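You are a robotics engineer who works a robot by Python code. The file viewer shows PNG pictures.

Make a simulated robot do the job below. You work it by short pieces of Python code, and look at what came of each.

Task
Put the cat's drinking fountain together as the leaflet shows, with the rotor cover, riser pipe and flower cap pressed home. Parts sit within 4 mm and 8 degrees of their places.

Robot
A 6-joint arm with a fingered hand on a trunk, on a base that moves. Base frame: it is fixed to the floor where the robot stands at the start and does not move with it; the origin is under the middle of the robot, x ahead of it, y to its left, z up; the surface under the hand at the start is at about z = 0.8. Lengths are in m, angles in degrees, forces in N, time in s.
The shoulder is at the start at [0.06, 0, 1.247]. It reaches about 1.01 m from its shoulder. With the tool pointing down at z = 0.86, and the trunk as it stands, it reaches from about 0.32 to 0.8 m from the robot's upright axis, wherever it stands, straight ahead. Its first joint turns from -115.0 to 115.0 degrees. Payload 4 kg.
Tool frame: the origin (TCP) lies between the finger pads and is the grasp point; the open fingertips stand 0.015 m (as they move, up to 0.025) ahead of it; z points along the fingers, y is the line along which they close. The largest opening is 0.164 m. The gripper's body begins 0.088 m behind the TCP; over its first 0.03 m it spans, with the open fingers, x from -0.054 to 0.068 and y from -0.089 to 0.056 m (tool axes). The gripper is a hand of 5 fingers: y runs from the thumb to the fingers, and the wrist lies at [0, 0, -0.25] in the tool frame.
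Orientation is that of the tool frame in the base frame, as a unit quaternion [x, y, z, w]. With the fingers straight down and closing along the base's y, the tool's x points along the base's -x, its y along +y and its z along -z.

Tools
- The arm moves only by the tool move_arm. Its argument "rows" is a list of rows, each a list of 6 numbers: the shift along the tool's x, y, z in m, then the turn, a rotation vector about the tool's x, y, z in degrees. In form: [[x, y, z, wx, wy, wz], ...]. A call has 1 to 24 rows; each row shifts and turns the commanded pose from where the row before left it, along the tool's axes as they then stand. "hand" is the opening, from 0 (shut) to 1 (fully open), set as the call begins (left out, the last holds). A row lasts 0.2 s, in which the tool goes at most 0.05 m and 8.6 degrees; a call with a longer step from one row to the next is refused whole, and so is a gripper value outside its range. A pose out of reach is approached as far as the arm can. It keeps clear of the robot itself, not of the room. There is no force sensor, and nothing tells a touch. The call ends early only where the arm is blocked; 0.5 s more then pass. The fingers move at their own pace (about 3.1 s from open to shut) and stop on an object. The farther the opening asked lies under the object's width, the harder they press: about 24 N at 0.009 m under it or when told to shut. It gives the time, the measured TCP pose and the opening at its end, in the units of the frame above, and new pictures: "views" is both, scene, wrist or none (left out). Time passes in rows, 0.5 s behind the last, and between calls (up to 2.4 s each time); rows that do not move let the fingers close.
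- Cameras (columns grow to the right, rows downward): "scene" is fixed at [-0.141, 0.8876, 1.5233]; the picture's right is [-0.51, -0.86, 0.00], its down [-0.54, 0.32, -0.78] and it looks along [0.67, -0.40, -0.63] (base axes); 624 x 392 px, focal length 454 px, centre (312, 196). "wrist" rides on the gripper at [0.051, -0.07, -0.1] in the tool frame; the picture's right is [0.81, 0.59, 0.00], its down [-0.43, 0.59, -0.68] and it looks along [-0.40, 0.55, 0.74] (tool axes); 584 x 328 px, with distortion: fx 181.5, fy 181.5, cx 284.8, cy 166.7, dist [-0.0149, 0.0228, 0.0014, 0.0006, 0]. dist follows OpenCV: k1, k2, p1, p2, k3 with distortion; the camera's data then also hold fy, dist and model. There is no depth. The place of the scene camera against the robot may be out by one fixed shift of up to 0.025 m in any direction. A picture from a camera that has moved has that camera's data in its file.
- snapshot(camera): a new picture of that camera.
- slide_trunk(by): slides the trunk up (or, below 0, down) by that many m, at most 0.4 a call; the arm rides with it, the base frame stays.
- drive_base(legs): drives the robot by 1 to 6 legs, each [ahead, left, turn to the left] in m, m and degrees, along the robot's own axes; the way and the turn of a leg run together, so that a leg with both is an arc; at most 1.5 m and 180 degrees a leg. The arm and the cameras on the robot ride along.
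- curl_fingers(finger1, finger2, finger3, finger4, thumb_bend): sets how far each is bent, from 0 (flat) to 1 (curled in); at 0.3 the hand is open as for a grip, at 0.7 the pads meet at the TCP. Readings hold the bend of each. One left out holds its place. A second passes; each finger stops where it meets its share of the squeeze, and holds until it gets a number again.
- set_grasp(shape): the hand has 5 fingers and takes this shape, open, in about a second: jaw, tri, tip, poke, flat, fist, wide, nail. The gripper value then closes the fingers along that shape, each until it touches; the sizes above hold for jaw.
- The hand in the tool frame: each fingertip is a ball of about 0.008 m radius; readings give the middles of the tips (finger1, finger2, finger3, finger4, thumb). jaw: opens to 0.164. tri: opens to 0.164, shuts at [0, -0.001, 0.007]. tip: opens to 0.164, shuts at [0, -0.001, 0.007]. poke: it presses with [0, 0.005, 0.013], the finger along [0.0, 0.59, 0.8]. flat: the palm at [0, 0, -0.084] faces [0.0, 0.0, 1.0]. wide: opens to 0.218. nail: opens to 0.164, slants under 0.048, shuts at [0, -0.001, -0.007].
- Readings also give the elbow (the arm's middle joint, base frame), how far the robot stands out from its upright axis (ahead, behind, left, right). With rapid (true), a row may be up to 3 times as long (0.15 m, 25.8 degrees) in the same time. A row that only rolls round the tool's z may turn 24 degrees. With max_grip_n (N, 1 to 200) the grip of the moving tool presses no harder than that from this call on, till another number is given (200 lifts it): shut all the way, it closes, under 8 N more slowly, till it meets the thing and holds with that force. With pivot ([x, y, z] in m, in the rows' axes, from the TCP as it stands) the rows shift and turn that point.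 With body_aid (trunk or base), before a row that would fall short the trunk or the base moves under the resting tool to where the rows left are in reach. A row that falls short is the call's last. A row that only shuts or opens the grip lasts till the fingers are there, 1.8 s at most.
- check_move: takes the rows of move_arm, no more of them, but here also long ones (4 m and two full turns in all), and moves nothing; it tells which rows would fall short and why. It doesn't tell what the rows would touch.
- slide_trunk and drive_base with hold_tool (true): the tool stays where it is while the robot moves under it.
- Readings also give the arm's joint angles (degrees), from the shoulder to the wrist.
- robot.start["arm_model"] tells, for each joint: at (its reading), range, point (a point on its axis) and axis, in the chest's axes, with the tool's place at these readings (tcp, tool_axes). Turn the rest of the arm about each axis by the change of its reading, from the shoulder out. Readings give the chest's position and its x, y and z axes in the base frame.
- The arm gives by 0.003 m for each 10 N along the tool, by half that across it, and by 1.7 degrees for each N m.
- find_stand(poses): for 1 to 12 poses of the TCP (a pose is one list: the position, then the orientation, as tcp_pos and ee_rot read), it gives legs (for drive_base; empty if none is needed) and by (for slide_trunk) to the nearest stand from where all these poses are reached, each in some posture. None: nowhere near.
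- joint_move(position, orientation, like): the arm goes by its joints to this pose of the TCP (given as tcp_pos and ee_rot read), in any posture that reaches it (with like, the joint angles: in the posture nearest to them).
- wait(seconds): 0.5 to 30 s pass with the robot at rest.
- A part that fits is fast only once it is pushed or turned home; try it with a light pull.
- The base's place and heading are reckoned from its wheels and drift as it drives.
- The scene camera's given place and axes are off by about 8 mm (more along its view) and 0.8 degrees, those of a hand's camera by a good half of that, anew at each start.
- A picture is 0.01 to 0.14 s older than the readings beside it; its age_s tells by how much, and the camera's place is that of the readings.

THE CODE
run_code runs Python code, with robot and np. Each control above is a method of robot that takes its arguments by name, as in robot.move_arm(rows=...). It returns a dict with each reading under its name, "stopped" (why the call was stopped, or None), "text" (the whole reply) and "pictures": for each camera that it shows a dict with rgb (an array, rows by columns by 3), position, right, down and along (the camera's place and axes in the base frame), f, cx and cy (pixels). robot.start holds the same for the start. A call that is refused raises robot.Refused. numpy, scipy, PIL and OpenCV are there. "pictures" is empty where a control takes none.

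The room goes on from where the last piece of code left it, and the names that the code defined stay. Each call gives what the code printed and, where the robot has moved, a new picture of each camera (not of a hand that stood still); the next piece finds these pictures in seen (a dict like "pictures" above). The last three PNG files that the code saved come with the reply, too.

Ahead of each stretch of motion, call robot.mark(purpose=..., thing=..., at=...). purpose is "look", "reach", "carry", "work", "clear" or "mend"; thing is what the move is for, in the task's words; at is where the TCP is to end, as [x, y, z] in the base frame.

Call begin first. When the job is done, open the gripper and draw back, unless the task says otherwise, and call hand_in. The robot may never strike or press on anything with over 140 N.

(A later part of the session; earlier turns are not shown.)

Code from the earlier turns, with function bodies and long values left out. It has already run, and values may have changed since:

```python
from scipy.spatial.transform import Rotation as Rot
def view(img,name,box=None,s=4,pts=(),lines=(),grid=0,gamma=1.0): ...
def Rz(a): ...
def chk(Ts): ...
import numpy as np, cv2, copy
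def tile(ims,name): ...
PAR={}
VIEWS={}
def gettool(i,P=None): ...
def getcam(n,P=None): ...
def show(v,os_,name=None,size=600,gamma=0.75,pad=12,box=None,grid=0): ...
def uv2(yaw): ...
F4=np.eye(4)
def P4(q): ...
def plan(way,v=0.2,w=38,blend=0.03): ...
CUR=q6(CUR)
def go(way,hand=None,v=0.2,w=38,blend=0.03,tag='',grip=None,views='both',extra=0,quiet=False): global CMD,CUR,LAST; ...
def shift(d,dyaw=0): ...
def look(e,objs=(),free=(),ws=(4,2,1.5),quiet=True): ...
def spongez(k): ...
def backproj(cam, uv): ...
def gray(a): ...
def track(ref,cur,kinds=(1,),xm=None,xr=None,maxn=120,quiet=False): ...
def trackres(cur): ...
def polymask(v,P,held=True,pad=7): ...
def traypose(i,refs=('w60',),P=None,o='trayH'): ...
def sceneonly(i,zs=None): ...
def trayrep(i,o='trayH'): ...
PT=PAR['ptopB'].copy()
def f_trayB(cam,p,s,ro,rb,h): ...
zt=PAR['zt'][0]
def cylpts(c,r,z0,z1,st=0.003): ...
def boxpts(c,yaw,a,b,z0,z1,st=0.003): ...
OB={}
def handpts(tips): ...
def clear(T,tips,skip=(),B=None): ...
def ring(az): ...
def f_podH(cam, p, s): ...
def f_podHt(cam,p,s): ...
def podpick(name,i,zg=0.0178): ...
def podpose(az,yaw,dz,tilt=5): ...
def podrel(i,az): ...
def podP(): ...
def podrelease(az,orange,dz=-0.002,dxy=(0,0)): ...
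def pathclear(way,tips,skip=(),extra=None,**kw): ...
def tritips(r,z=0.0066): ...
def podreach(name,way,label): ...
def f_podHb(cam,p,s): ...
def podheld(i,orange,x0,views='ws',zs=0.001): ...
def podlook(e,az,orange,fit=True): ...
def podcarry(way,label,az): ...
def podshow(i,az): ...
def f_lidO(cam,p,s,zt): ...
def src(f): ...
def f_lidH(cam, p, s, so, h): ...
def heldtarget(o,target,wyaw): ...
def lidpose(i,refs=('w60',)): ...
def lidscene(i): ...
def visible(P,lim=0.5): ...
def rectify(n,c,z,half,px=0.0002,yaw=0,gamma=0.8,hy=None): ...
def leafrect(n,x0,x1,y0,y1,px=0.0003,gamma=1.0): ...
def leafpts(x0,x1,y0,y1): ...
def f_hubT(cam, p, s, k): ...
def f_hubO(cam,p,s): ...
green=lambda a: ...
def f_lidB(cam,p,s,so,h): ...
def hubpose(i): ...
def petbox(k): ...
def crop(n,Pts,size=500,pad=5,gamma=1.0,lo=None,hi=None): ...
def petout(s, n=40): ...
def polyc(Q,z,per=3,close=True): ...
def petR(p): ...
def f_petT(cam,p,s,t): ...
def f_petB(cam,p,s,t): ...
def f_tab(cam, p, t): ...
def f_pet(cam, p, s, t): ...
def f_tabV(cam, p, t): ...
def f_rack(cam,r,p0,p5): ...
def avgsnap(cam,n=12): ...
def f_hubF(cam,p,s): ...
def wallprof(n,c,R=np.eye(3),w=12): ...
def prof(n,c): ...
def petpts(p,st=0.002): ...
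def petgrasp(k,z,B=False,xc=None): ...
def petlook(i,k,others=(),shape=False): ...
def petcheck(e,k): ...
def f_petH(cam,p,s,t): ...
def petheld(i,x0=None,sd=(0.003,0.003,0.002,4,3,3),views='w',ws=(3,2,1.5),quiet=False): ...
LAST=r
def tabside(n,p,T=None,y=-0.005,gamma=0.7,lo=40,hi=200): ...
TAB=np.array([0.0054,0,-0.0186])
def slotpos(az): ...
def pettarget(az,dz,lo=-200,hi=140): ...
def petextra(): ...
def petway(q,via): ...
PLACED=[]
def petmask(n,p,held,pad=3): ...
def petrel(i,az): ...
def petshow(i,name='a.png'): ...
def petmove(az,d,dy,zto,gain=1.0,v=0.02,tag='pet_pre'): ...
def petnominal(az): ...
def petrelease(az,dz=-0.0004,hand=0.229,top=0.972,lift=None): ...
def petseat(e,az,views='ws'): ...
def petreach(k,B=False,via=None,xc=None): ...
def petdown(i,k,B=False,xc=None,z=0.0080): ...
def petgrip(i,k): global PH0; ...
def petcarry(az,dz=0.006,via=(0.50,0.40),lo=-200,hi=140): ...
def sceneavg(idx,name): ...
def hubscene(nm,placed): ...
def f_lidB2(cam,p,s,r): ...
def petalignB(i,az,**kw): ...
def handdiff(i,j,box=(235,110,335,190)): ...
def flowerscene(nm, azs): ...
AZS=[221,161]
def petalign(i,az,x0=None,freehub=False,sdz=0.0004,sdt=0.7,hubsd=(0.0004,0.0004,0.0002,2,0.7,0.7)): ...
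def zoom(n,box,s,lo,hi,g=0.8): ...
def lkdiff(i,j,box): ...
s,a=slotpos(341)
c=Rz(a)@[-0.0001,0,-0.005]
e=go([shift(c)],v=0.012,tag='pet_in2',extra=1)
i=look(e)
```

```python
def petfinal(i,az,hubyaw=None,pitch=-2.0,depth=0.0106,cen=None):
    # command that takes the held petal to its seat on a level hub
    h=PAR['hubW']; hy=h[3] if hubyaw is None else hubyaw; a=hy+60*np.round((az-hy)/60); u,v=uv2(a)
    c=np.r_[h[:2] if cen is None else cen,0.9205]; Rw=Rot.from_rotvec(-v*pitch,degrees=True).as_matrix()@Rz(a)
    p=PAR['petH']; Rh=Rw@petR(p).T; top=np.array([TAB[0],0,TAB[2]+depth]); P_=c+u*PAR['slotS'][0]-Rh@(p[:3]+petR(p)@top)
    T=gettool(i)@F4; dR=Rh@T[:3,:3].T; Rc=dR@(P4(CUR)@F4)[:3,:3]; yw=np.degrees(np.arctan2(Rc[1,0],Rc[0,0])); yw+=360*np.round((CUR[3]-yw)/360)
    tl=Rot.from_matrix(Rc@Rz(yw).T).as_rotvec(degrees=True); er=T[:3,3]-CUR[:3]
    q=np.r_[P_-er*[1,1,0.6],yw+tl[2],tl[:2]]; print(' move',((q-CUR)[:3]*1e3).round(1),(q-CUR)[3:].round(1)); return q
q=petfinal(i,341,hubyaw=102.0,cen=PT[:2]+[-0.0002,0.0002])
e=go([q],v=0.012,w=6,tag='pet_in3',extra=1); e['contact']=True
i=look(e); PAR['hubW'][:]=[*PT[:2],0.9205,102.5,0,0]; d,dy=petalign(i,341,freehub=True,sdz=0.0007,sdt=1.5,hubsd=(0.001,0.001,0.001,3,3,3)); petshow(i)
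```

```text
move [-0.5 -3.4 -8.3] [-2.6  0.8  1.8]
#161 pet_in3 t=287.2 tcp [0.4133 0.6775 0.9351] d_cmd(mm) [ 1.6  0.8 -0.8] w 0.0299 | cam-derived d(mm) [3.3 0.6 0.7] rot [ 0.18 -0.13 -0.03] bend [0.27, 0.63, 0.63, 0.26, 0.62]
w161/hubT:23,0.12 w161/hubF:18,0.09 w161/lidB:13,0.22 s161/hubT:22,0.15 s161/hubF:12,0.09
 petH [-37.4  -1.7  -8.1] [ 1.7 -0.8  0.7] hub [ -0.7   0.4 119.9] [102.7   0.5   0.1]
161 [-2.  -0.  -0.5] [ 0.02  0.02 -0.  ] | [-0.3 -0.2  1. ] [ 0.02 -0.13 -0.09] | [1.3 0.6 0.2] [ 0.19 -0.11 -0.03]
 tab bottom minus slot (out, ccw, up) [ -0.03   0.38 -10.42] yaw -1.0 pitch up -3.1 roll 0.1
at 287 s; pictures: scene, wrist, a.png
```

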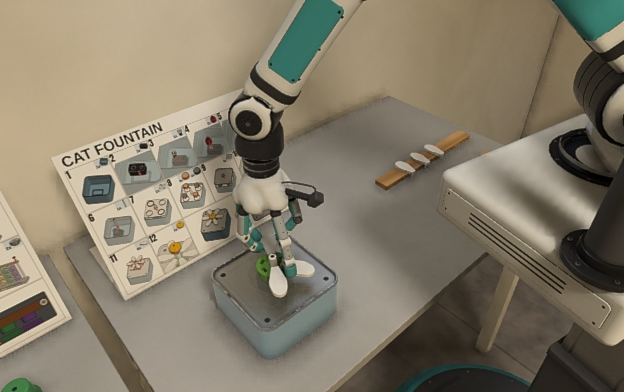

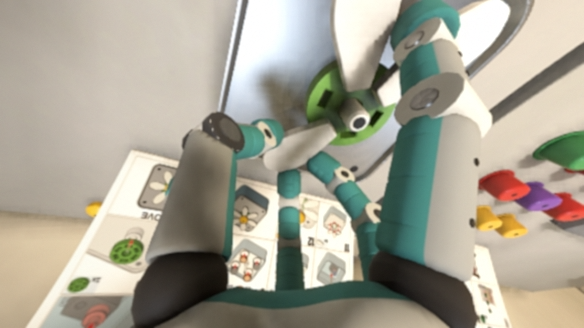

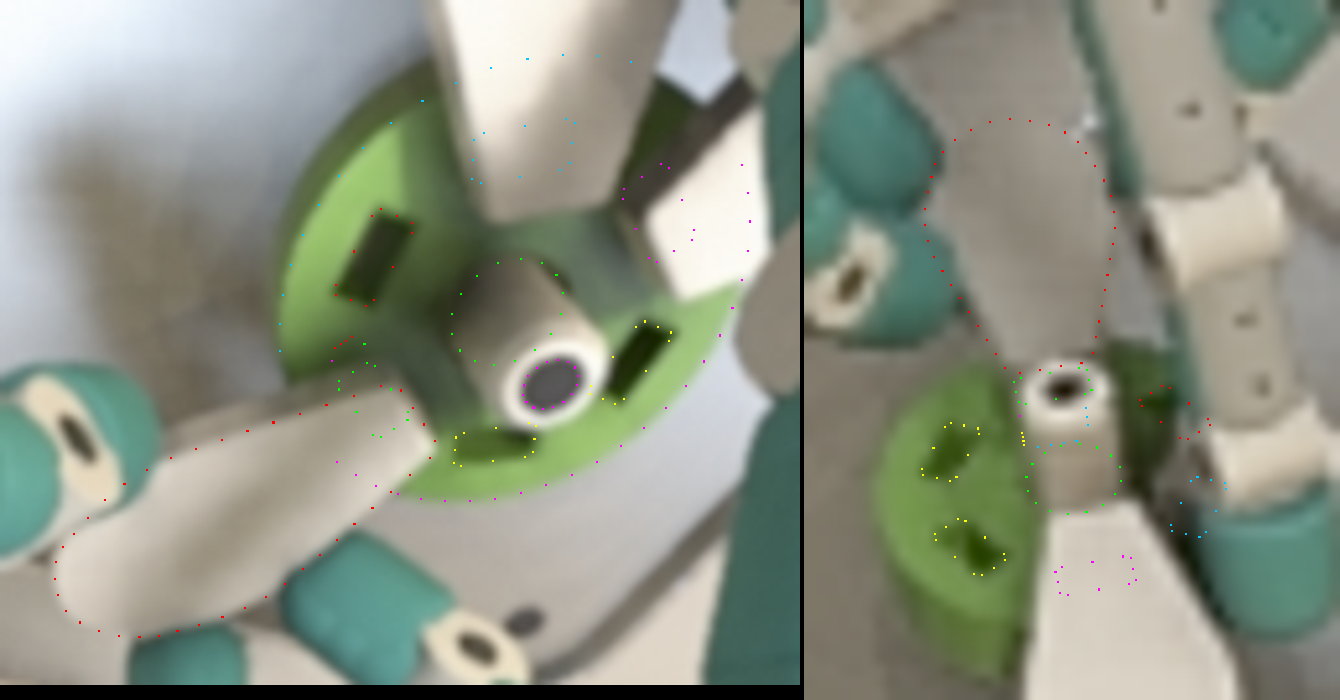

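```python
def petopen(hand=0.229,dz=0.0):
    robot.mark(purpose='clear',thing='petal',at=[CUR[0],CUR[1],0.975])
    e=go([shift([0,0,dz])] if dz else [],hand=hand,grip=14,v=0.02,tag='pet_open',extra=1 if dz else 2,views='none'); e['contact']=True; print(np.array(e['r']['fingertips']).tolist()); return e
def petnext(k,via,xc=None,hand=None):
    a=petgrasp(k,zt+0.052,False,xc); c=CUR.copy(); y=lambda f:c[3]+(a[3]-c[3])*f
    dirn=(np.array(via)-c[:2]); dirn/=np.linalg.norm(dirn)
    way=[[c[0],c[1],0.955,c[3],c[4],c[5]],[c[0],c[1],0.978,c[3],0,0],[*(c[:2]+dirn*0.12),0.978,y(0.25),0,0],[*via,0.95,y(0.55),0,0],[a[0],a[1],0.895,y(0.97),0,0],a]
    Q=plan(way,0.21,40,0.015); cl=[clear(P4(x),tritips(0.0268)) for x in Q]; print([(float(x[0]),x[1],x[2]) for x in cl if x[0]<18]); assert min(x[0] for x in cl[1:])>5
    t=chk([P4(x) for x in Q[:24]]); assert t.startswith('every'),t
    robot.mark(purpose='reach',thing='petal',at=[float(a[0]),float(a[1]),zt+0.0287])
    e=go(way,hand=hand,v=0.21,w=40,blend=0.015,tag='pet%d_above'%k,extra=1); return look(e)
p=petnominal(341); PLACED.append(p); AZS.append(341)
for k,az in enumerate(AZS): PLACED[k]=petnominal(az); PLACED[k][4:]=(uv2(PLACED[k][3])[1]*2.8)[:2]; PLACED[k][2]+=0.0005; OB['fl%d'%k]=petpts(PLACED[k])
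OB['hub']=cylpts(PT,0.0295,0.907,0.9205)
e=petopen()
i=petnext(3,(0.52,0.40)); n='w%d'%i
petlook(i,3,(2,1))
tile([show(n,['petT3','petB3','petT2'],size=600,pad=20,gamma=0.7),flowerscene('s%d'%i,AZS)],'a.png')
```

```text
#162 pet_open t=289.1 tcp [0.4154 0.6777 0.9348] d_cmd(mm) [ 3.7  1.  -1.1] w 0.0376 bend [0.11, 0.61, 0.61, 0.1, 0.61]
[[0.1067, -0.0347, -0.0048], [0.015, 0.0219, 0.007], [-0.0152, 0.0219, 0.0063], [-0.1069, -0.0348, -0.0064], [0.0005, -0.027, 0.0071]]
[(15.4, 'fl2', 1)]
#163 pet3_above t=294.1 tcp [0.6096 0.0835 0.8519] d_cmd(mm) [-0.2 -1.4 -1.4] w 0.0376 | cam-derived d(mm) [ 1.2 -0.4  0.6] rot [-0.13 -0.06 -0.26] bend [0.0, 0.61, 0.61, 0.09, 0.61]
w163/petT3:34,0.11 w163/petB3:9,0.14 w163/petT2:23,0.06 w163/petT1:18,0.13
  pet3 [ 0.5727  0.0764  0.8213 11.1014  0.      0.    ] sd(e-3) [  0.6   0.6   0.  379.9   0.    0. ]
  p163 [ 0.     -0.0001  0.0001 -0.0003  0.0002 -0.    ] sd(e-3) [0.5 0.5 0.3 1.9 2.  2. ]
 tool in petal frame [38.2  0.4 31.6] yaw 0.16
s163/hubT:31,0.19 s163/hubF:20,0.08
 hub [ -0.2   0.  119.4] [103.4  -0.2  -0.7] sd [1.  0.9 1.1]
  petal 221 root [1.3 1.  0.9] middle [ 1.2  2.2 -1.5] yaw 2.2 pitch up -4.5 roll 1.3
  petal 161 root [0.2 0.8 0.8] middle [ 0.1  2.  -1.7] yaw 2.2 pitch up -4.8 roll 1.8
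  petal 341 root [ 0.4 -0.5  1.4] middle [0.4 0.6 0.2] yaw 2.2 pitch up -2.4 roll 0.3
at 294 s; pictures: scene, wrist, a.png
```

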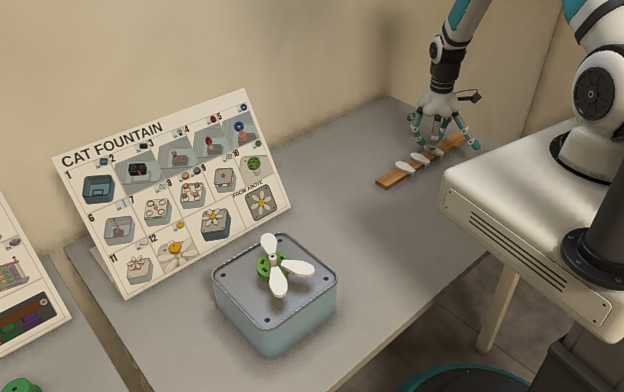

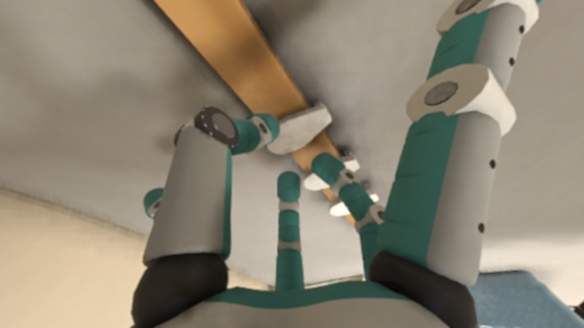

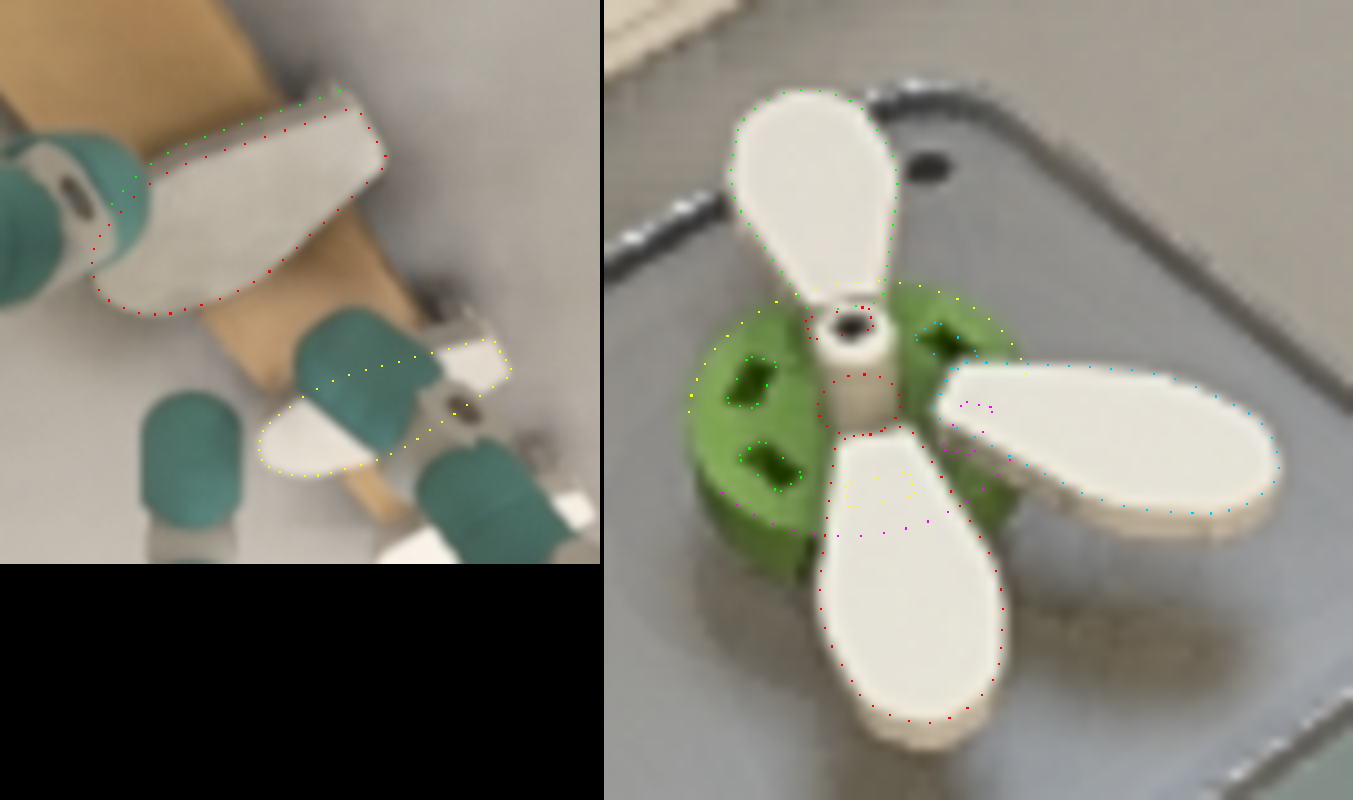

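```python
i=petdown(i,3); n='w%d'%i
tile([show(n,['petT3','petB3'],size=700,pad=30,gamma=0.7)],'a.png')
```

```text
d [ -0.2   0.1 -23.9]
#164 pet_down t=295.0 tcp [0.6101 0.0834 0.8298] d_cmd(mm) [ 0.5 -1.6  0.4] w 0.0384 | cam-derived d(mm) [ 1.3 -0.5  1.2] rot [-0.24 -0.07 -0.23] bend [0.0, 0.61, 0.61, 0.09, 0.61]
w164/petT3:37,0.12 w164/petB3:8,0.06
 tool in petal frame [38.7  1.1  8.4]
[[23.6, 22.7, 2.3], [53.3, 22.3, 2.3], [38.8, -25.7, 2.3]]
at 295 s; pictures: scene, wrist, a.png
```

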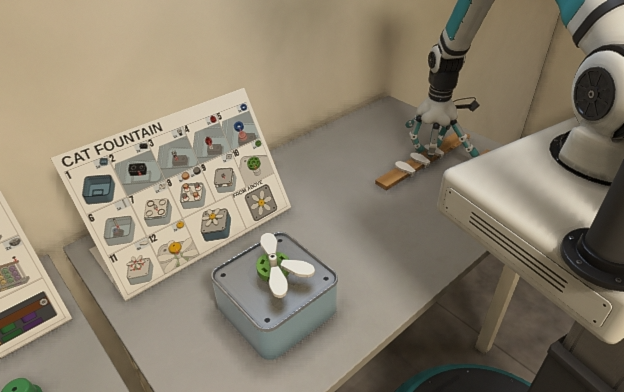

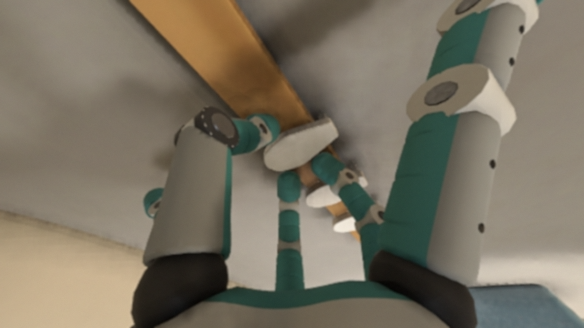

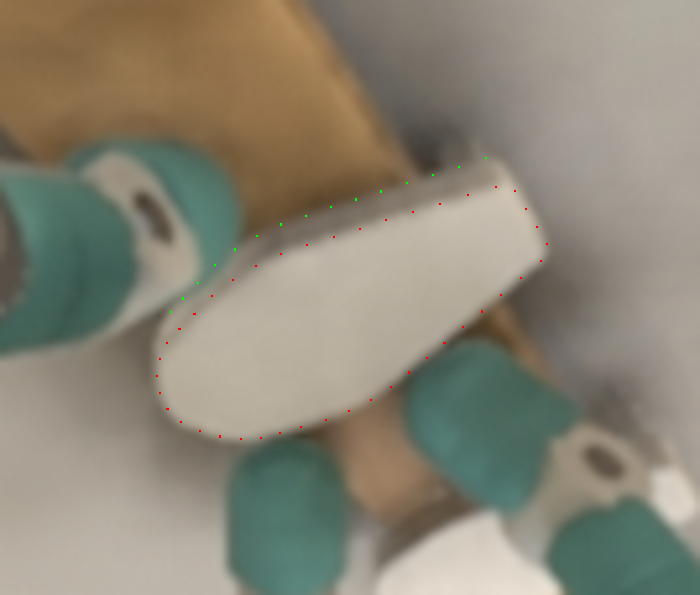

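```python
ERR=np.array([0.0013,0.0004,-0.0008])
def petcarry(az,dz=0.0055,via=(0.50,0.40),lo=-200,hi=140):
    q=pettarget(az,dz,lo,hi); q[:3]-=ERR; c=CUR.copy(); y=lambda f:c[3]+(q[3]-c[3])*f; dirn=np.array(via)-q[:2]; dirn/=np.linalg.norm(dirn)
    way=[[c[0],c[1],0.875,c[3],0,0],[*via,0.935,y(0.5),0,0],[*(q[:2]+dirn*0.13),0.984,y(0.88),q[4],q[5]],[q[0],q[1],0.982,*q[3:]],q]
    tp=np.array(LAST['fingertips']); tp[0]=[0.091,-0.029,0.005]; tp[3]=[-0.091,-0.029,0.005]
    Q=plan(way,0.2,40,0.02); B=np.r_[handpts(tp),petextra()]; cl=[clear(P4(x),None,(),B) for x in Q]; print([(float(x[0]),x[1],x[2]) for x in cl if x[0]<16]); assert min(x[0] for x in cl[1:])>2
    t=chk([P4(x) for x in Q[:24]]); assert t.startswith('every'),t
    robot.mark(purpose='carry',thing='petal',at=[float(q[0]),float(q[1]),0.937])
    e=go(way,v=0.2,w=40,blend=0.02,tag='pet_over',extra=1); return look(e)
j=petgrip(i,3)
i=petcarry(41,via=(0.52,0.40))
d,dy=petalign(i,41,freehub=True,hubsd=(0.0005,0.0005,0.0003,2,1,1)); petshow(i)
```

```text
PH0 [-38.7  -0.9  -8.4] [-0.2  0.2 -0. ]
#165 pet_grip t=296.1 tcp [0.6103 0.0829 0.8297] d_cmd(mm) [ 0.7 -2.1  0.3] w 0.0303 | cam-derived d(mm) [ 1.5 -1.   1. ] rot [-0.34 -0.12 -0.26] bend [0.09, 0.63, 0.64, 0.08, 0.63]
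[[0.0123, 0.0194, 0.0063], [-0.0122, 0.0174, 0.0051], [0.0003, -0.022, 0.0059]]
w165/petHT:28,0.14
 petH [-38.8  -0.6  -8.4] [-0.6 -0.2 -0.3] grip point [-0.8 -1.  -8.2] sd [0.2 0.3 0.4] [0.5 0.5 0.4]
[(9.7, 'rack', 7), (8.8, 'pipe', 7), (6.3, 'pipe', 7)]
#166 pet_over t=301.3 tcp [0.4006 0.7291 0.9508] d_cmd(mm) [ 1.2 -0.4 -3.1] w 0.0288 | cam-derived d(mm) [ 2.8  1.1 -1. ] rot [ 0.11 -0.03 -0.33] bend [0.27, 0.63, 0.64, 0.27, 0.63]
w166/hubT:18,0.23 w166/hubF:14,0.10 w166/lidB:10,0.12 s166/hubT:14,0.23 s166/hubF:12,0.18
 petH [-38.9  -1.8  -8.9] [ 2.5 -0.3 -0.1] hub [ -0.3   0.3 119.7] [102.9  -0.   -0.3]
166 [-1.  -0.6 -0.7] [ 0.02 -0.05  0.  ] | [0.6 0.8 1.4] [ 0.09 -0.04 -0.06] | [ 1.8  0.4 -1.7] [ 0.13 -0.08 -0.33]
 tab bottom minus slot (out, ccw, up) [ 0.16 -1.1   3.81] yaw 3.2 pitch up -0.1 roll -0.0
at 301 s; pictures: scene, wrist, a.png
```

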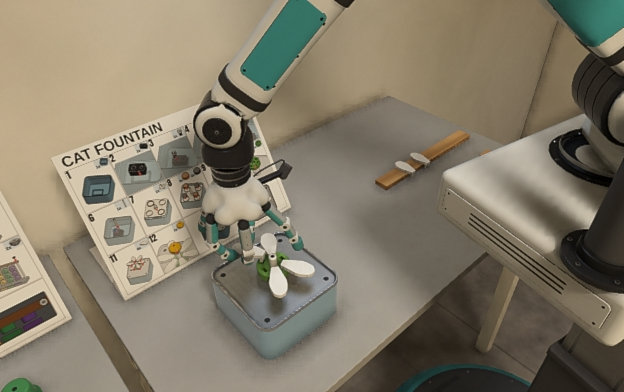

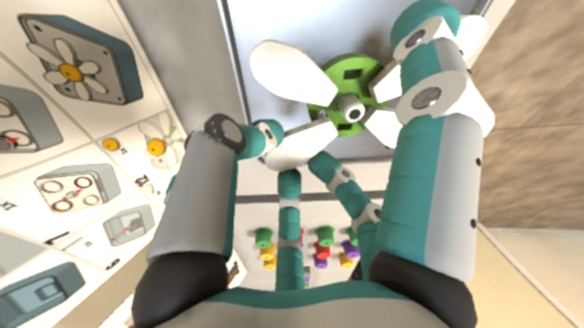

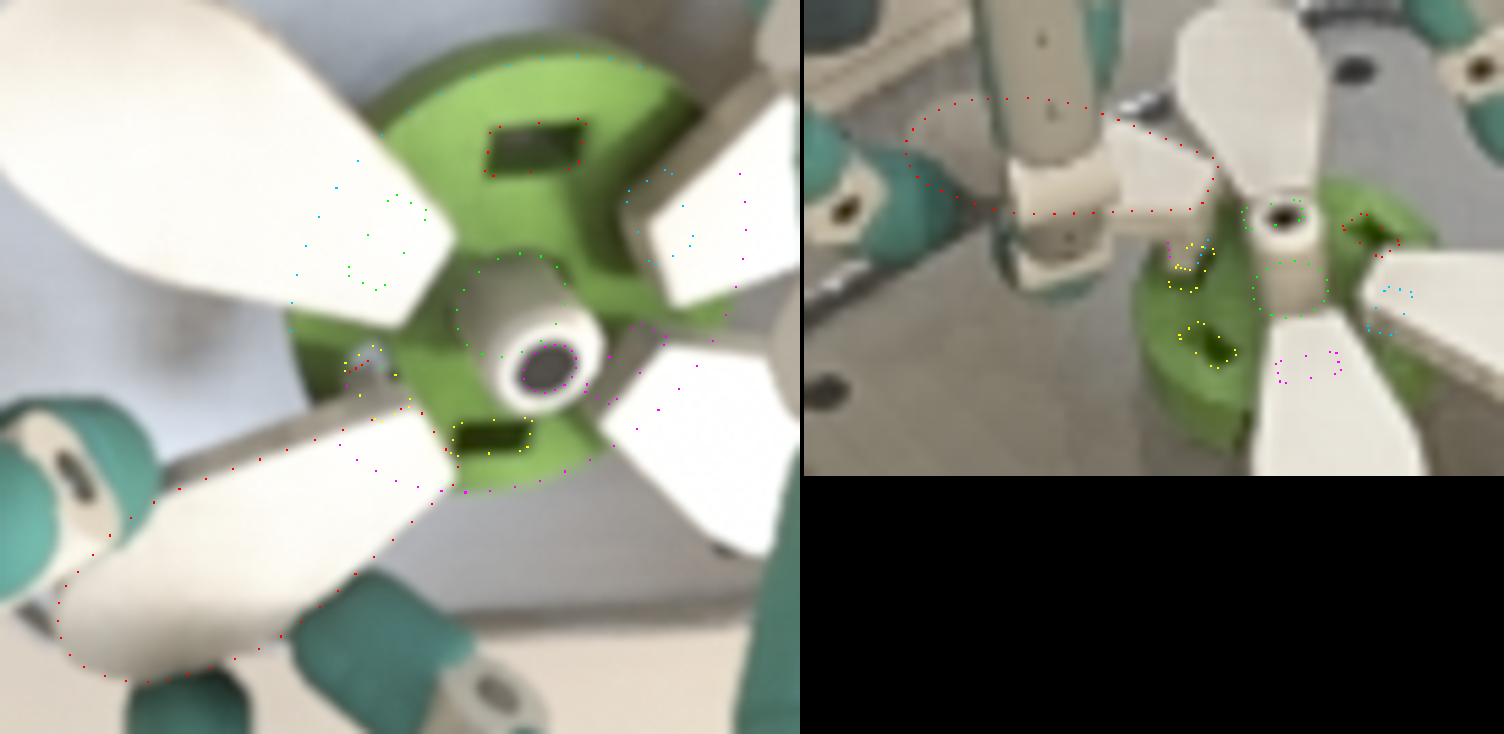

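```python
PAR['petT'][4]=0.0102; TAB=np.array([0.0054,0,-0.0178]); PH0=PAR['petH'].copy(); PH0[2]=-0.0087
d,dy=petrel(i,41)
e=petmove(41,d,dy,0.0013,0.85)
i=look(e); d,dy=petalign(i,41,freehub=True); petshow(i)
tile([zoom('w%d'%k,(306,104,342,140),11,20,200) for k in (i-1,i)],'b.png')
```

```text
tab bottom minus slot (out, ccw, up) [ 0.16 -1.1   4.61] yaw 3.2 pitch up -0.1 roll -0.0
#167 pet_pre t=302.0 tcp [0.402  0.7285 0.9486] d_cmd(mm) [ 2.  -0.3 -2. ] w 0.0284 | cam-derived d(mm) [ 2.1 -0.4 -0.8] rot [ 0.06 -0.12 -0.12] bend [0.27, 0.63, 0.64, 0.27, 0.63]
w167/hubT:16,0.13 w167/hubF:14,0.11 w167/lidB:11,0.14 s167/hubT:13,0.26 s167/hubF:12,0.14
 petH [-38.7  -1.7  -8.9] [ 1.8 -0.6 -0.4] hub [ -0.4   0.3 119.8] [103.   -0.   -0.4]
167 [-0.4  0.2 -1. ] [ 0.02 -0.01  0.01] | [-0.3 -0.   0.2] [ 0.07 -0.21  0.09] | [ 1.7 -0.3 -1.8] [ 0.08 -0.14 -0.11]
 tab bottom minus slot (out, ccw, up) [-0.14 -1.03  1.12] yaw -0.5 pitch up 0.2 roll -0.5
at 302 s; pictures: scene, wrist, a.png, b.png
```

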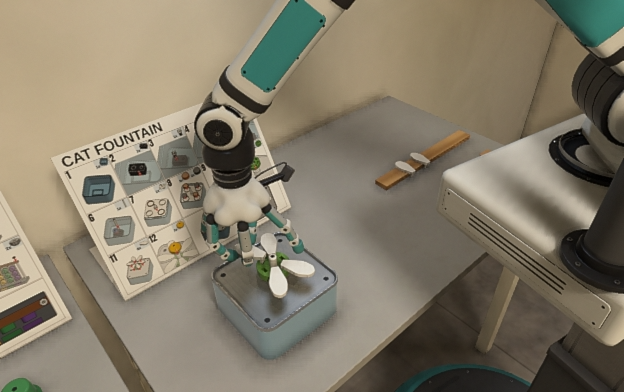

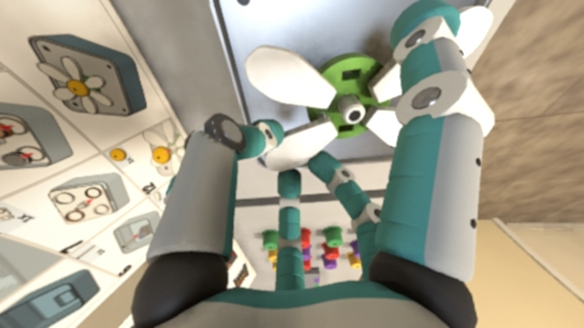

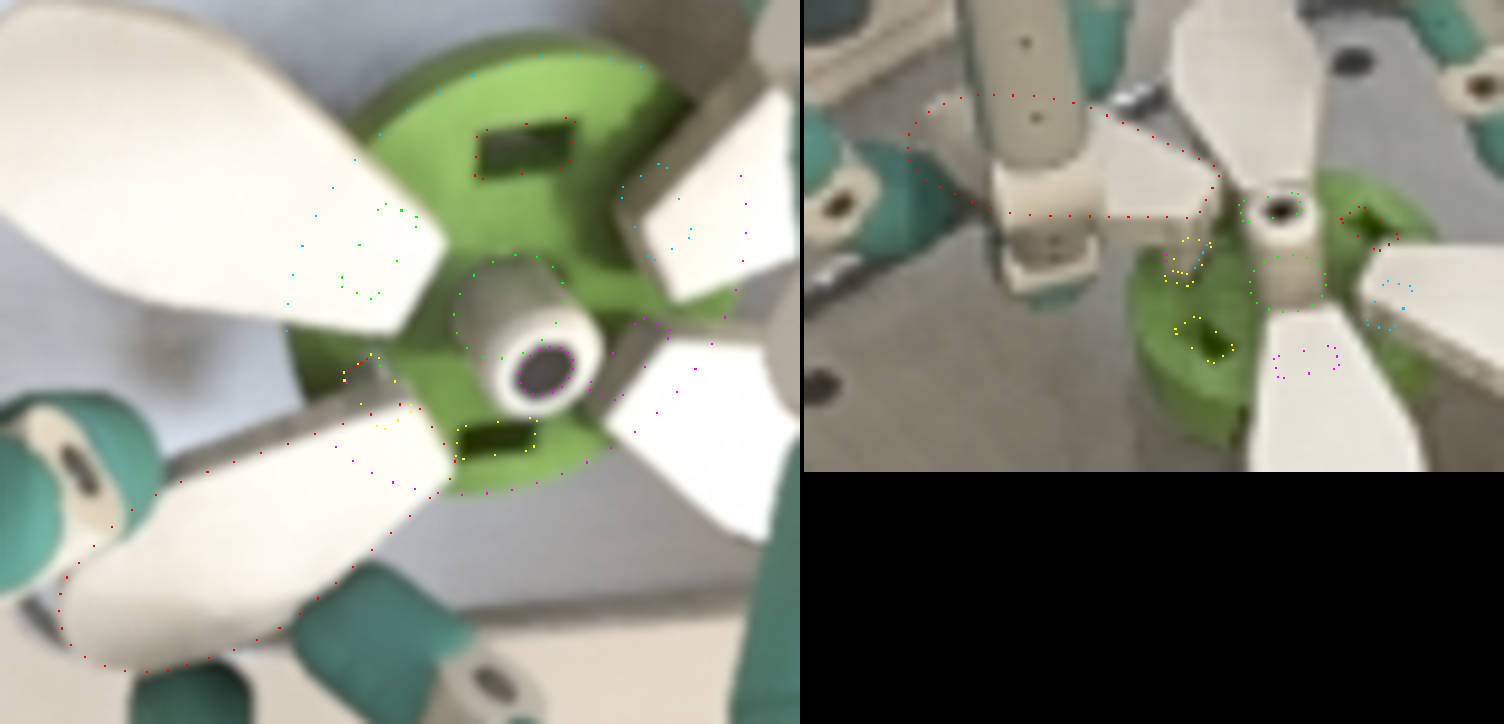

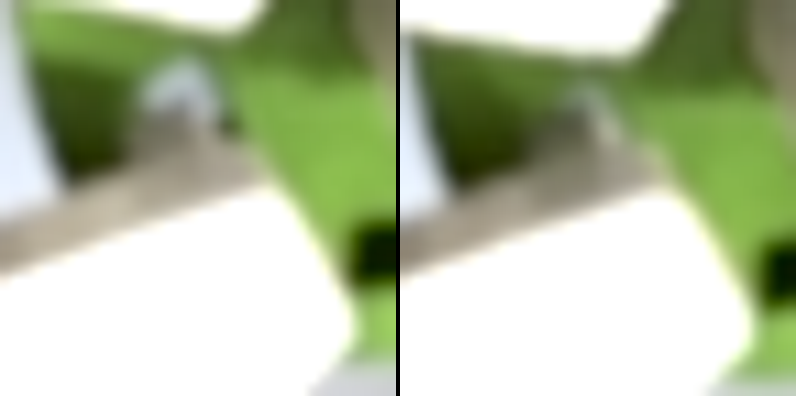

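```python
e=petmove(41,d,0,0.0008,0.8,v=0.01); e['contact']=True
i=look(e); d,dy=petalign(i,41,freehub=True); petshow(i)
tile([zoom('w%d'%k,(306,104,342,140),11,20,200) for k in (i-1,i)],'b.png')
```

```text
#168 pet_pre t=302.7 tcp [0.4019 0.7289 0.9483] d_cmd(mm) [ 2.4 -0.5 -2. ] w 0.0281 | cam-derived d(mm) [ 2.6  0.4 -0.2] rot [ 0.07 -0.05  0.05] bend [0.27, 0.63, 0.63, 0.27, 0.63]
w168/hubT:16,0.13 w168/hubF:14,0.14 w168/lidB:11,0.07 s168/hubT:13,0.27 s168/hubF:12,0.15
 petH [-38.5  -1.   -8.8] [ 1.2 -1.1 -0.4] hub [ -0.5   0.3 119.8] [103.2   0.   -0.4]
168 [-0.7 -0.5 -1.5] [ 0.01 -0.01 -0.03] | [-0.6  0.4  0.4] [ 0.06 -0.13  0.21] | [ 1.8 -0.1 -1.6] [ 0.08 -0.05  0.02]
 tab bottom minus slot (out, ccw, up) [0.44 0.18 1.06] yaw -1.2 pitch up 0.2 roll -0.8
at 303 s; pictures: scene, wrist, a.png, b.png
```

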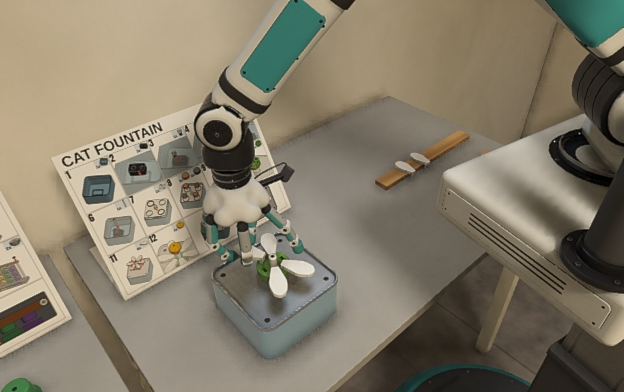

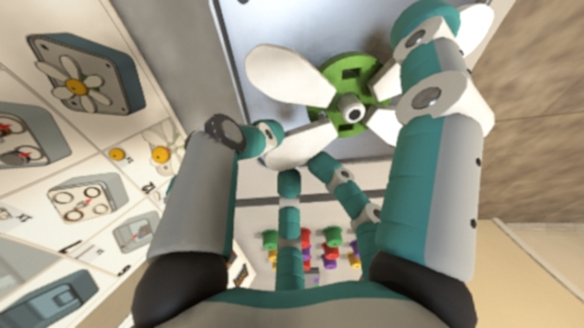

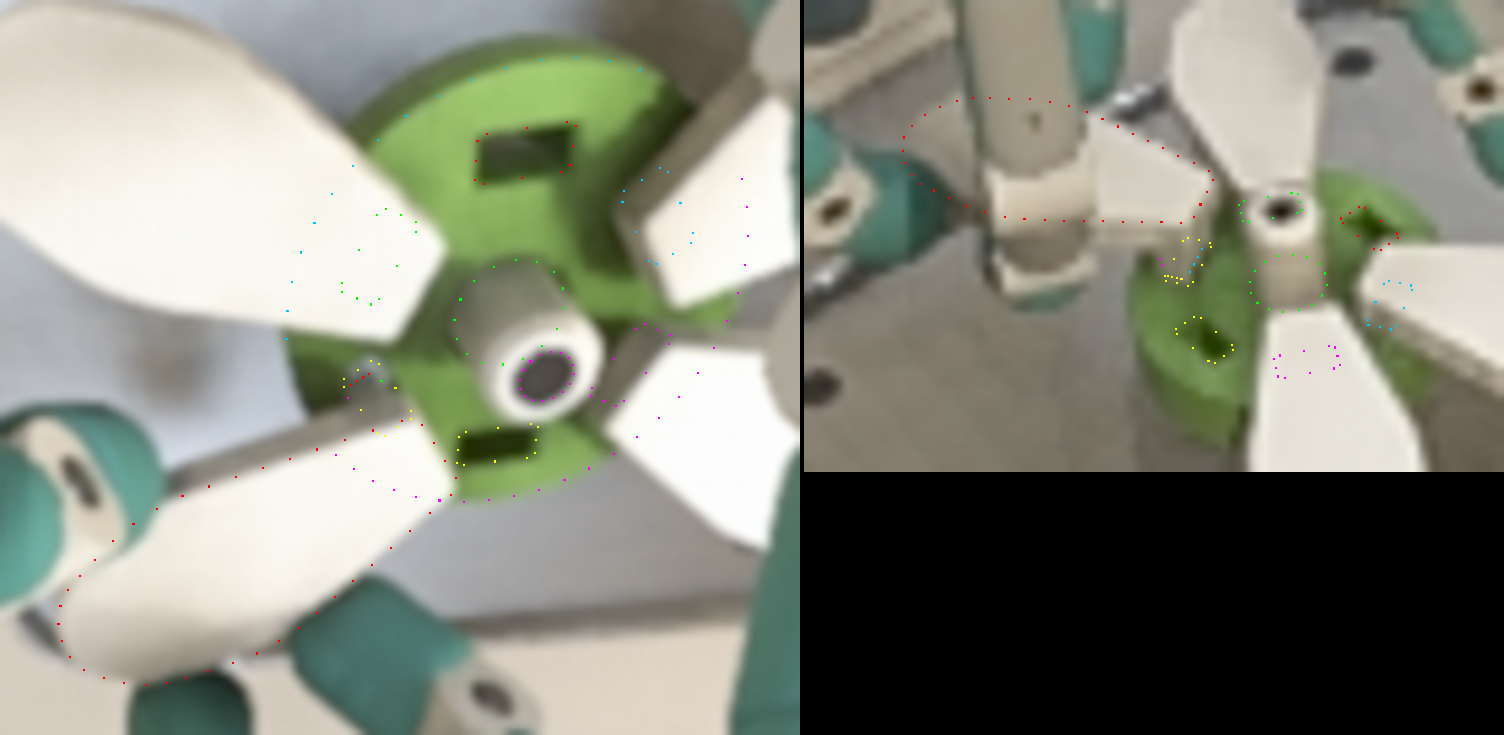

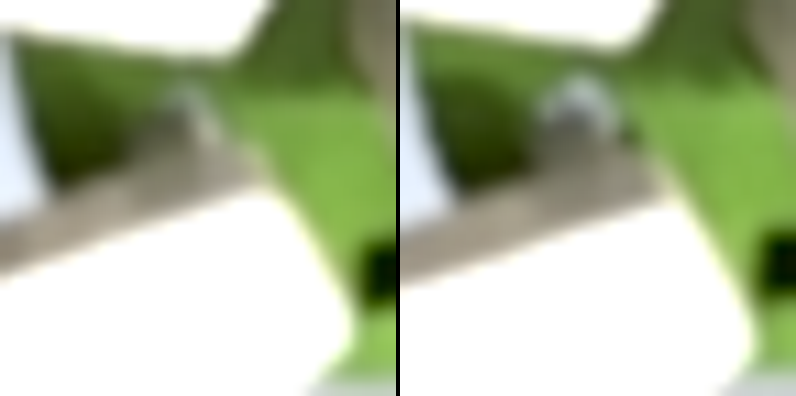

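```python
PH0=PAR['petH'].copy(); PH0[4:]*=0.5
s,a=slotpos(41); c=Rz(a)@[-0.0003,-0.0001,0]
e=go([shift(c+[0,0,-0.001]),shift(c+[0,0,-0.0048])],v=0.012,blend=0.0005,tag='pet_in1',extra=1); e['contact']=True
i=look(e); d,dy=petalign(i,41,freehub=True,sdz=0.001,sdt=2,hubsd=(0.001,0.001,0.0005,3,3,3)); petshow(i)
```

```text
#169 pet_in1 t=303.7 tcp [0.4021 0.7287 0.9441] d_cmd(mm) [ 2.7 -0.5 -1.4] w 0.0282 | cam-derived d(mm) [4.  0.2 0.9] rot [ 0.04 -0.04 -0.13] bend [0.27, 0.63, 0.63, 0.27, 0.63]
w169/hubT:20,0.15 w169/hubF:14,0.11 w169/lidB:10,0.08 s169/hubT:11,0.23 s169/hubF:10,0.14
 petH [-38.5  -0.9  -8.6] [ 1.2 -2.2  0.4] hub [ -0.3   0.4 119.9] [102.6  -0.   -0.1]
169 [-1.3 -0.5 -2. ] [-0.    0.03 -0.01] | [-0.1  0.2  0.3] [-0.08 -0.13  0.06] | [ 2.6 -0.3 -1.1] [ 0.04 -0.01 -0.14]
 tab bottom minus slot (out, ccw, up) [ 0.08 -0.54 -3.08] yaw -0.8 pitch up -0.8 roll -1.9
at 304 s; pictures: scene, wrist, a.png
```

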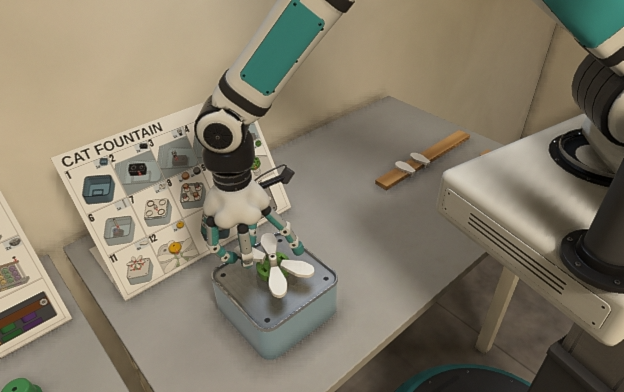

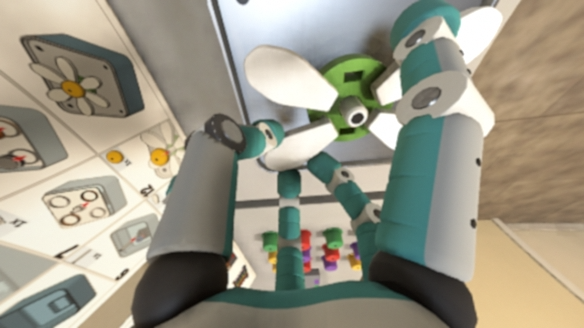

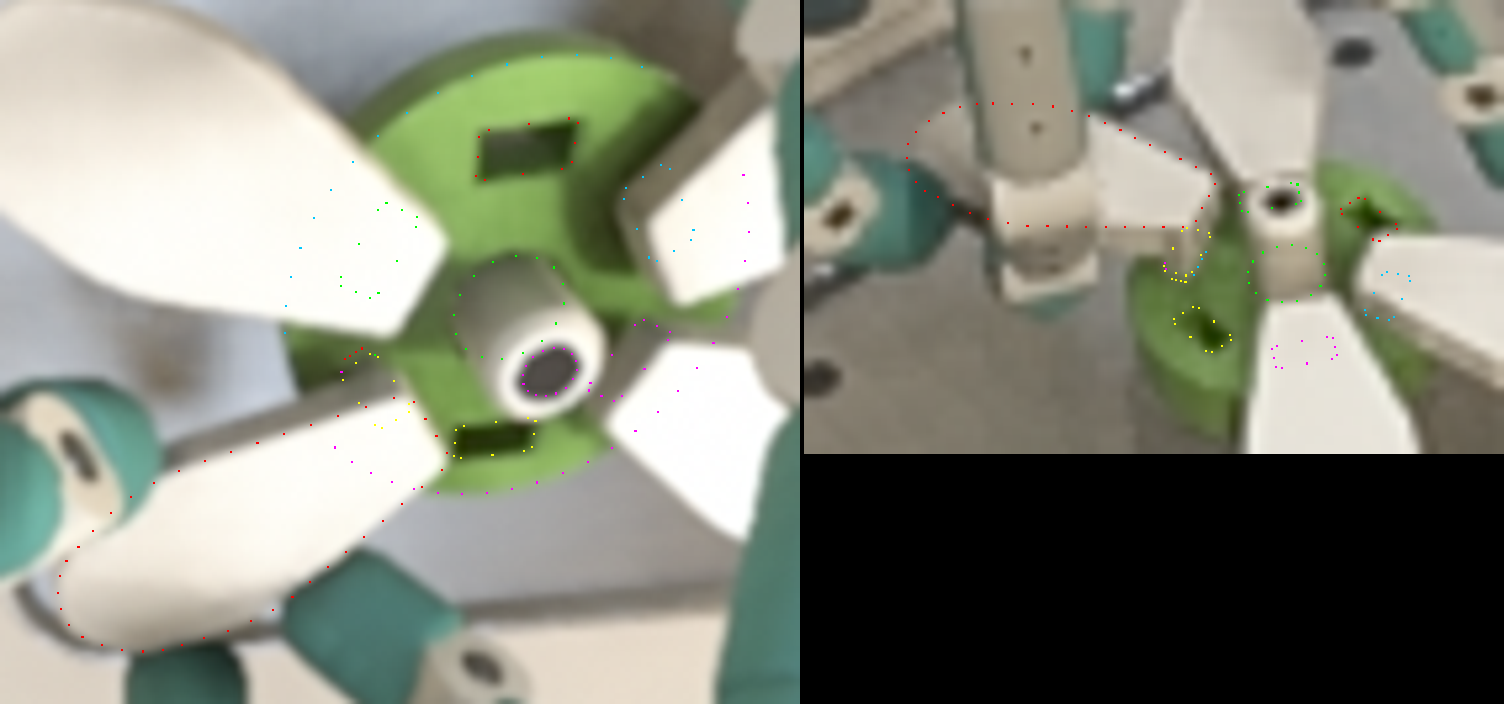

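```python
PAR['petH'][4:]=[-0.8,0.1]
q=petfinal(i,41,hubyaw=101.0,depth=0.0099,pitch=-2.0,cen=PT[:2]+[0,0.0002])
e=go([q],v=0.014,w=6,tag='pet_in2',extra=1); e['contact']=True
i=look(e); d,dy=petalign(i,41,freehub=True,sdz=0.001,sdt=2,hubsd=(0.001,0.001,0.0005,3,3,3)); petshow(i)
```

```text
move [ 1.2 -1.  -8.9] [-0.9 -0.6  1.6]
#170 pet_in2 t=305.1 tcp [0.4039 0.729  0.9353] d_cmd(mm) [ 3.4  0.9 -1.3] w 0.0282 | cam-derived d(mm) [3.3 1.2 1. ] rot [ 0.22 -0.06 -0.22] bend [0.27, 0.63, 0.63, 0.27, 0.63]
w170/hubT:21,0.14 w170/hubF:15,0.13 w170/lidB:14,0.08 s170/hubT:8,0.03 s170/hubF:10,0.33
 petH [-38.3  -0.7  -7.9] [ 1.3 -0.3  1.1] hub [ -0.8  -0.2 119.8] [100.8   0.4   0.5]
170 [-0.9 -1.5 -0.7] [-0.05  0.01 -0.03] | [-0.9 -1.2  1.5] [-0.01 -0.1   0.08] | [ 2.4 -0.3  0.3] [ 0.17 -0.04 -0.25]
 tab bottom minus slot (out, ccw, up) [ 0.23  0.46 -8.95] yaw 0.2 pitch up -2.9 roll 0.6
at 305 s; pictures: scene, wrist, a.png
```

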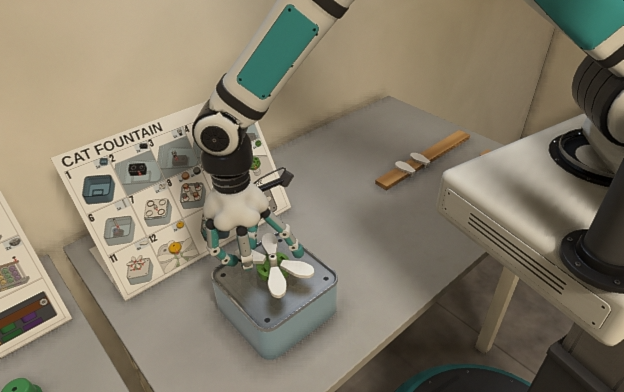

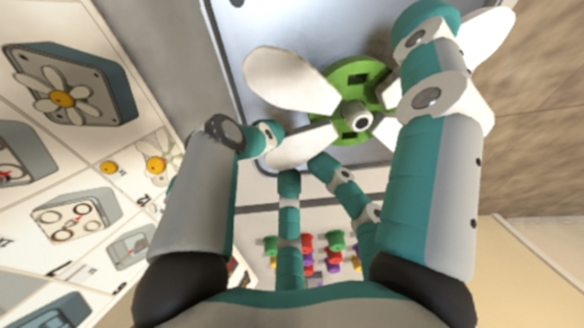

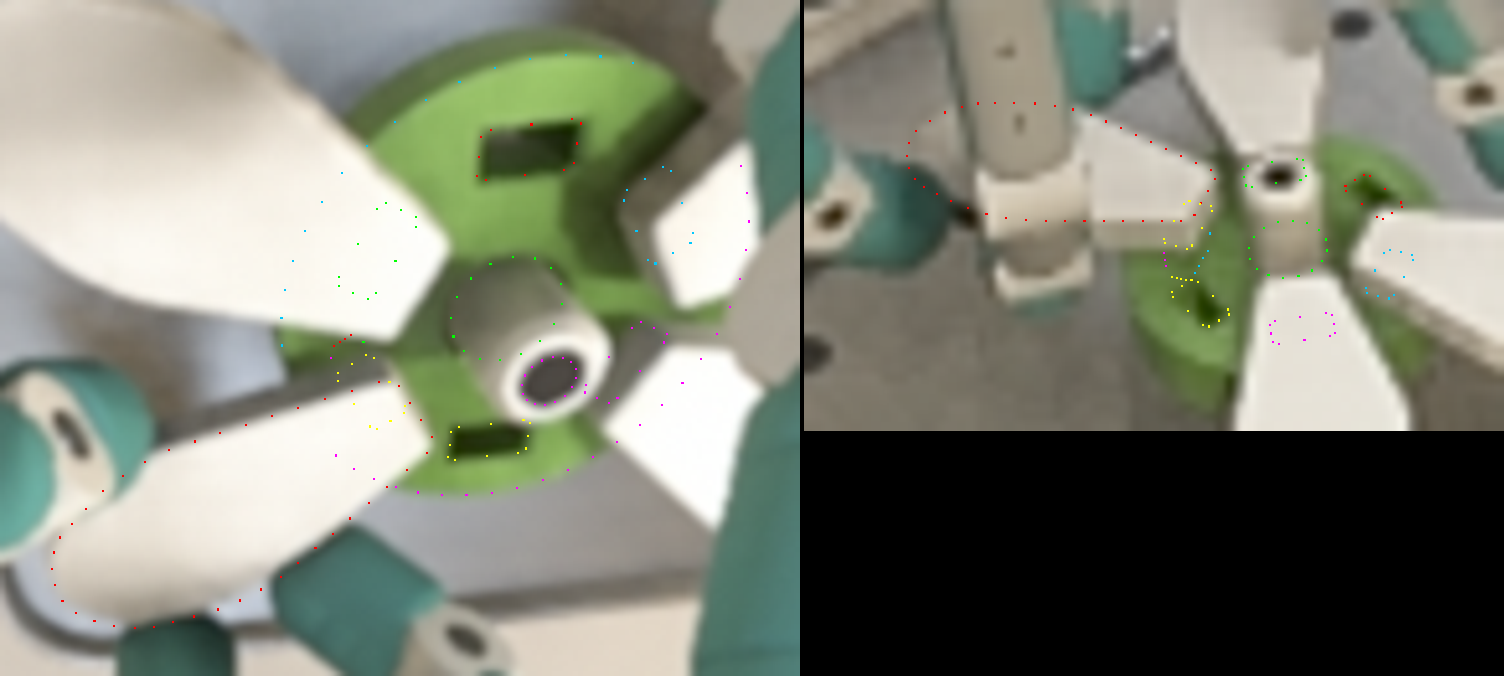

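```python
AZS.append(41); PLACED.append(None)
def nominalflower():
    for k,az in enumerate(AZS): PLACED[k]=petnominal(az); PLACED[k][4:]=(uv2(PLACED[k][3])[1]*3)[:2]; PLACED[k][2]+=0.0005; OB['fl%d'%k]=petpts(PLACED[k])
nominalflower()
e=petopen(dz=-0.0004)
i=petnext(2,(0.51,0.42),xc=0.0395); n='w%d'%i
petlook(i,2,(1,))
tile([show(n,['petT2','petB2','petT1'],size=600,pad=20,gamma=0.7),flowerscene('s%d'%i,AZS)],'a.png')
```

```text
#171 pet_open t=306.8 tcp [0.4036 0.7287 0.9349] d_cmd(mm) [ 3.1  0.6 -1.3] w 0.0356 bend [0.04, 0.61, 0.61, 0.0, 0.61]
[[0.1107, -0.0364, -0.0096], [0.0163, 0.0223, 0.0077], [-0.016, 0.0213, 0.0069], [-0.1116, -0.0355, -0.0096], [-0.0007, -0.0267, 0.0063]]
[(15.6, 'fl3', 4)]
#172 pet2_above t=311.7 tcp [0.6011 0.1458 0.8519] d_cmd(mm) [ 1.8 -0.6 -1.4] w 0.0353 | cam-derived d(mm) [ 1.1  0.2 -2.1] rot [ 0.04 -0.09 -0.26] bend [0.0, 0.61, 0.61, 0.0, 0.61]
w172/petT2:35,0.12 w172/petB2:9,0.17 w172/petT1:23,0.12
  pet2 [ 0.5607  0.1375  0.8213 11.2912  0.      0.    ] sd(e-3) [  0.6   0.6   0.  382.3   0.    0. ]
  p172 [-0.     -0.0001  0.0007  0.0003  0.     -0.    ] sd(e-3) [0.6 0.6 0.3 1.9 2.  2. ]
 tool in petal frame [40.6  0.8 30.1] yaw -0.17
s172/hubT:18,0.11 s172/hubF:11,0.10
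 hub [ -0.9  -0.3 119.4] [99.5 -0.9  0.6] sd [1.1 1.1 2. ]
  petal 221 root [ 1.8 -0.1  1.4] middle [ 1.8 -0.6 -0.6] yaw -1.0 pitch up -3.9 roll 1.4
  petal 161 root [0.6 0.6 1.2] middle [ 0.5  0.3 -1.5] yaw -0.6 pitch up -5.2 roll 1.0
  petal 341 root [ 0.1 -1.2  1.1] middle [ 0.1 -1.5 -0.1] yaw -0.5 pitch up -2.4 roll 1.4
  petal 41 root [ 0.8 -0.7  1. ] middle [ 0.8 -0.8 -0.8] yaw -0.2 pitch up -3.4 roll -0.2
at 312 s; pictures: scene, wrist, a.png
```

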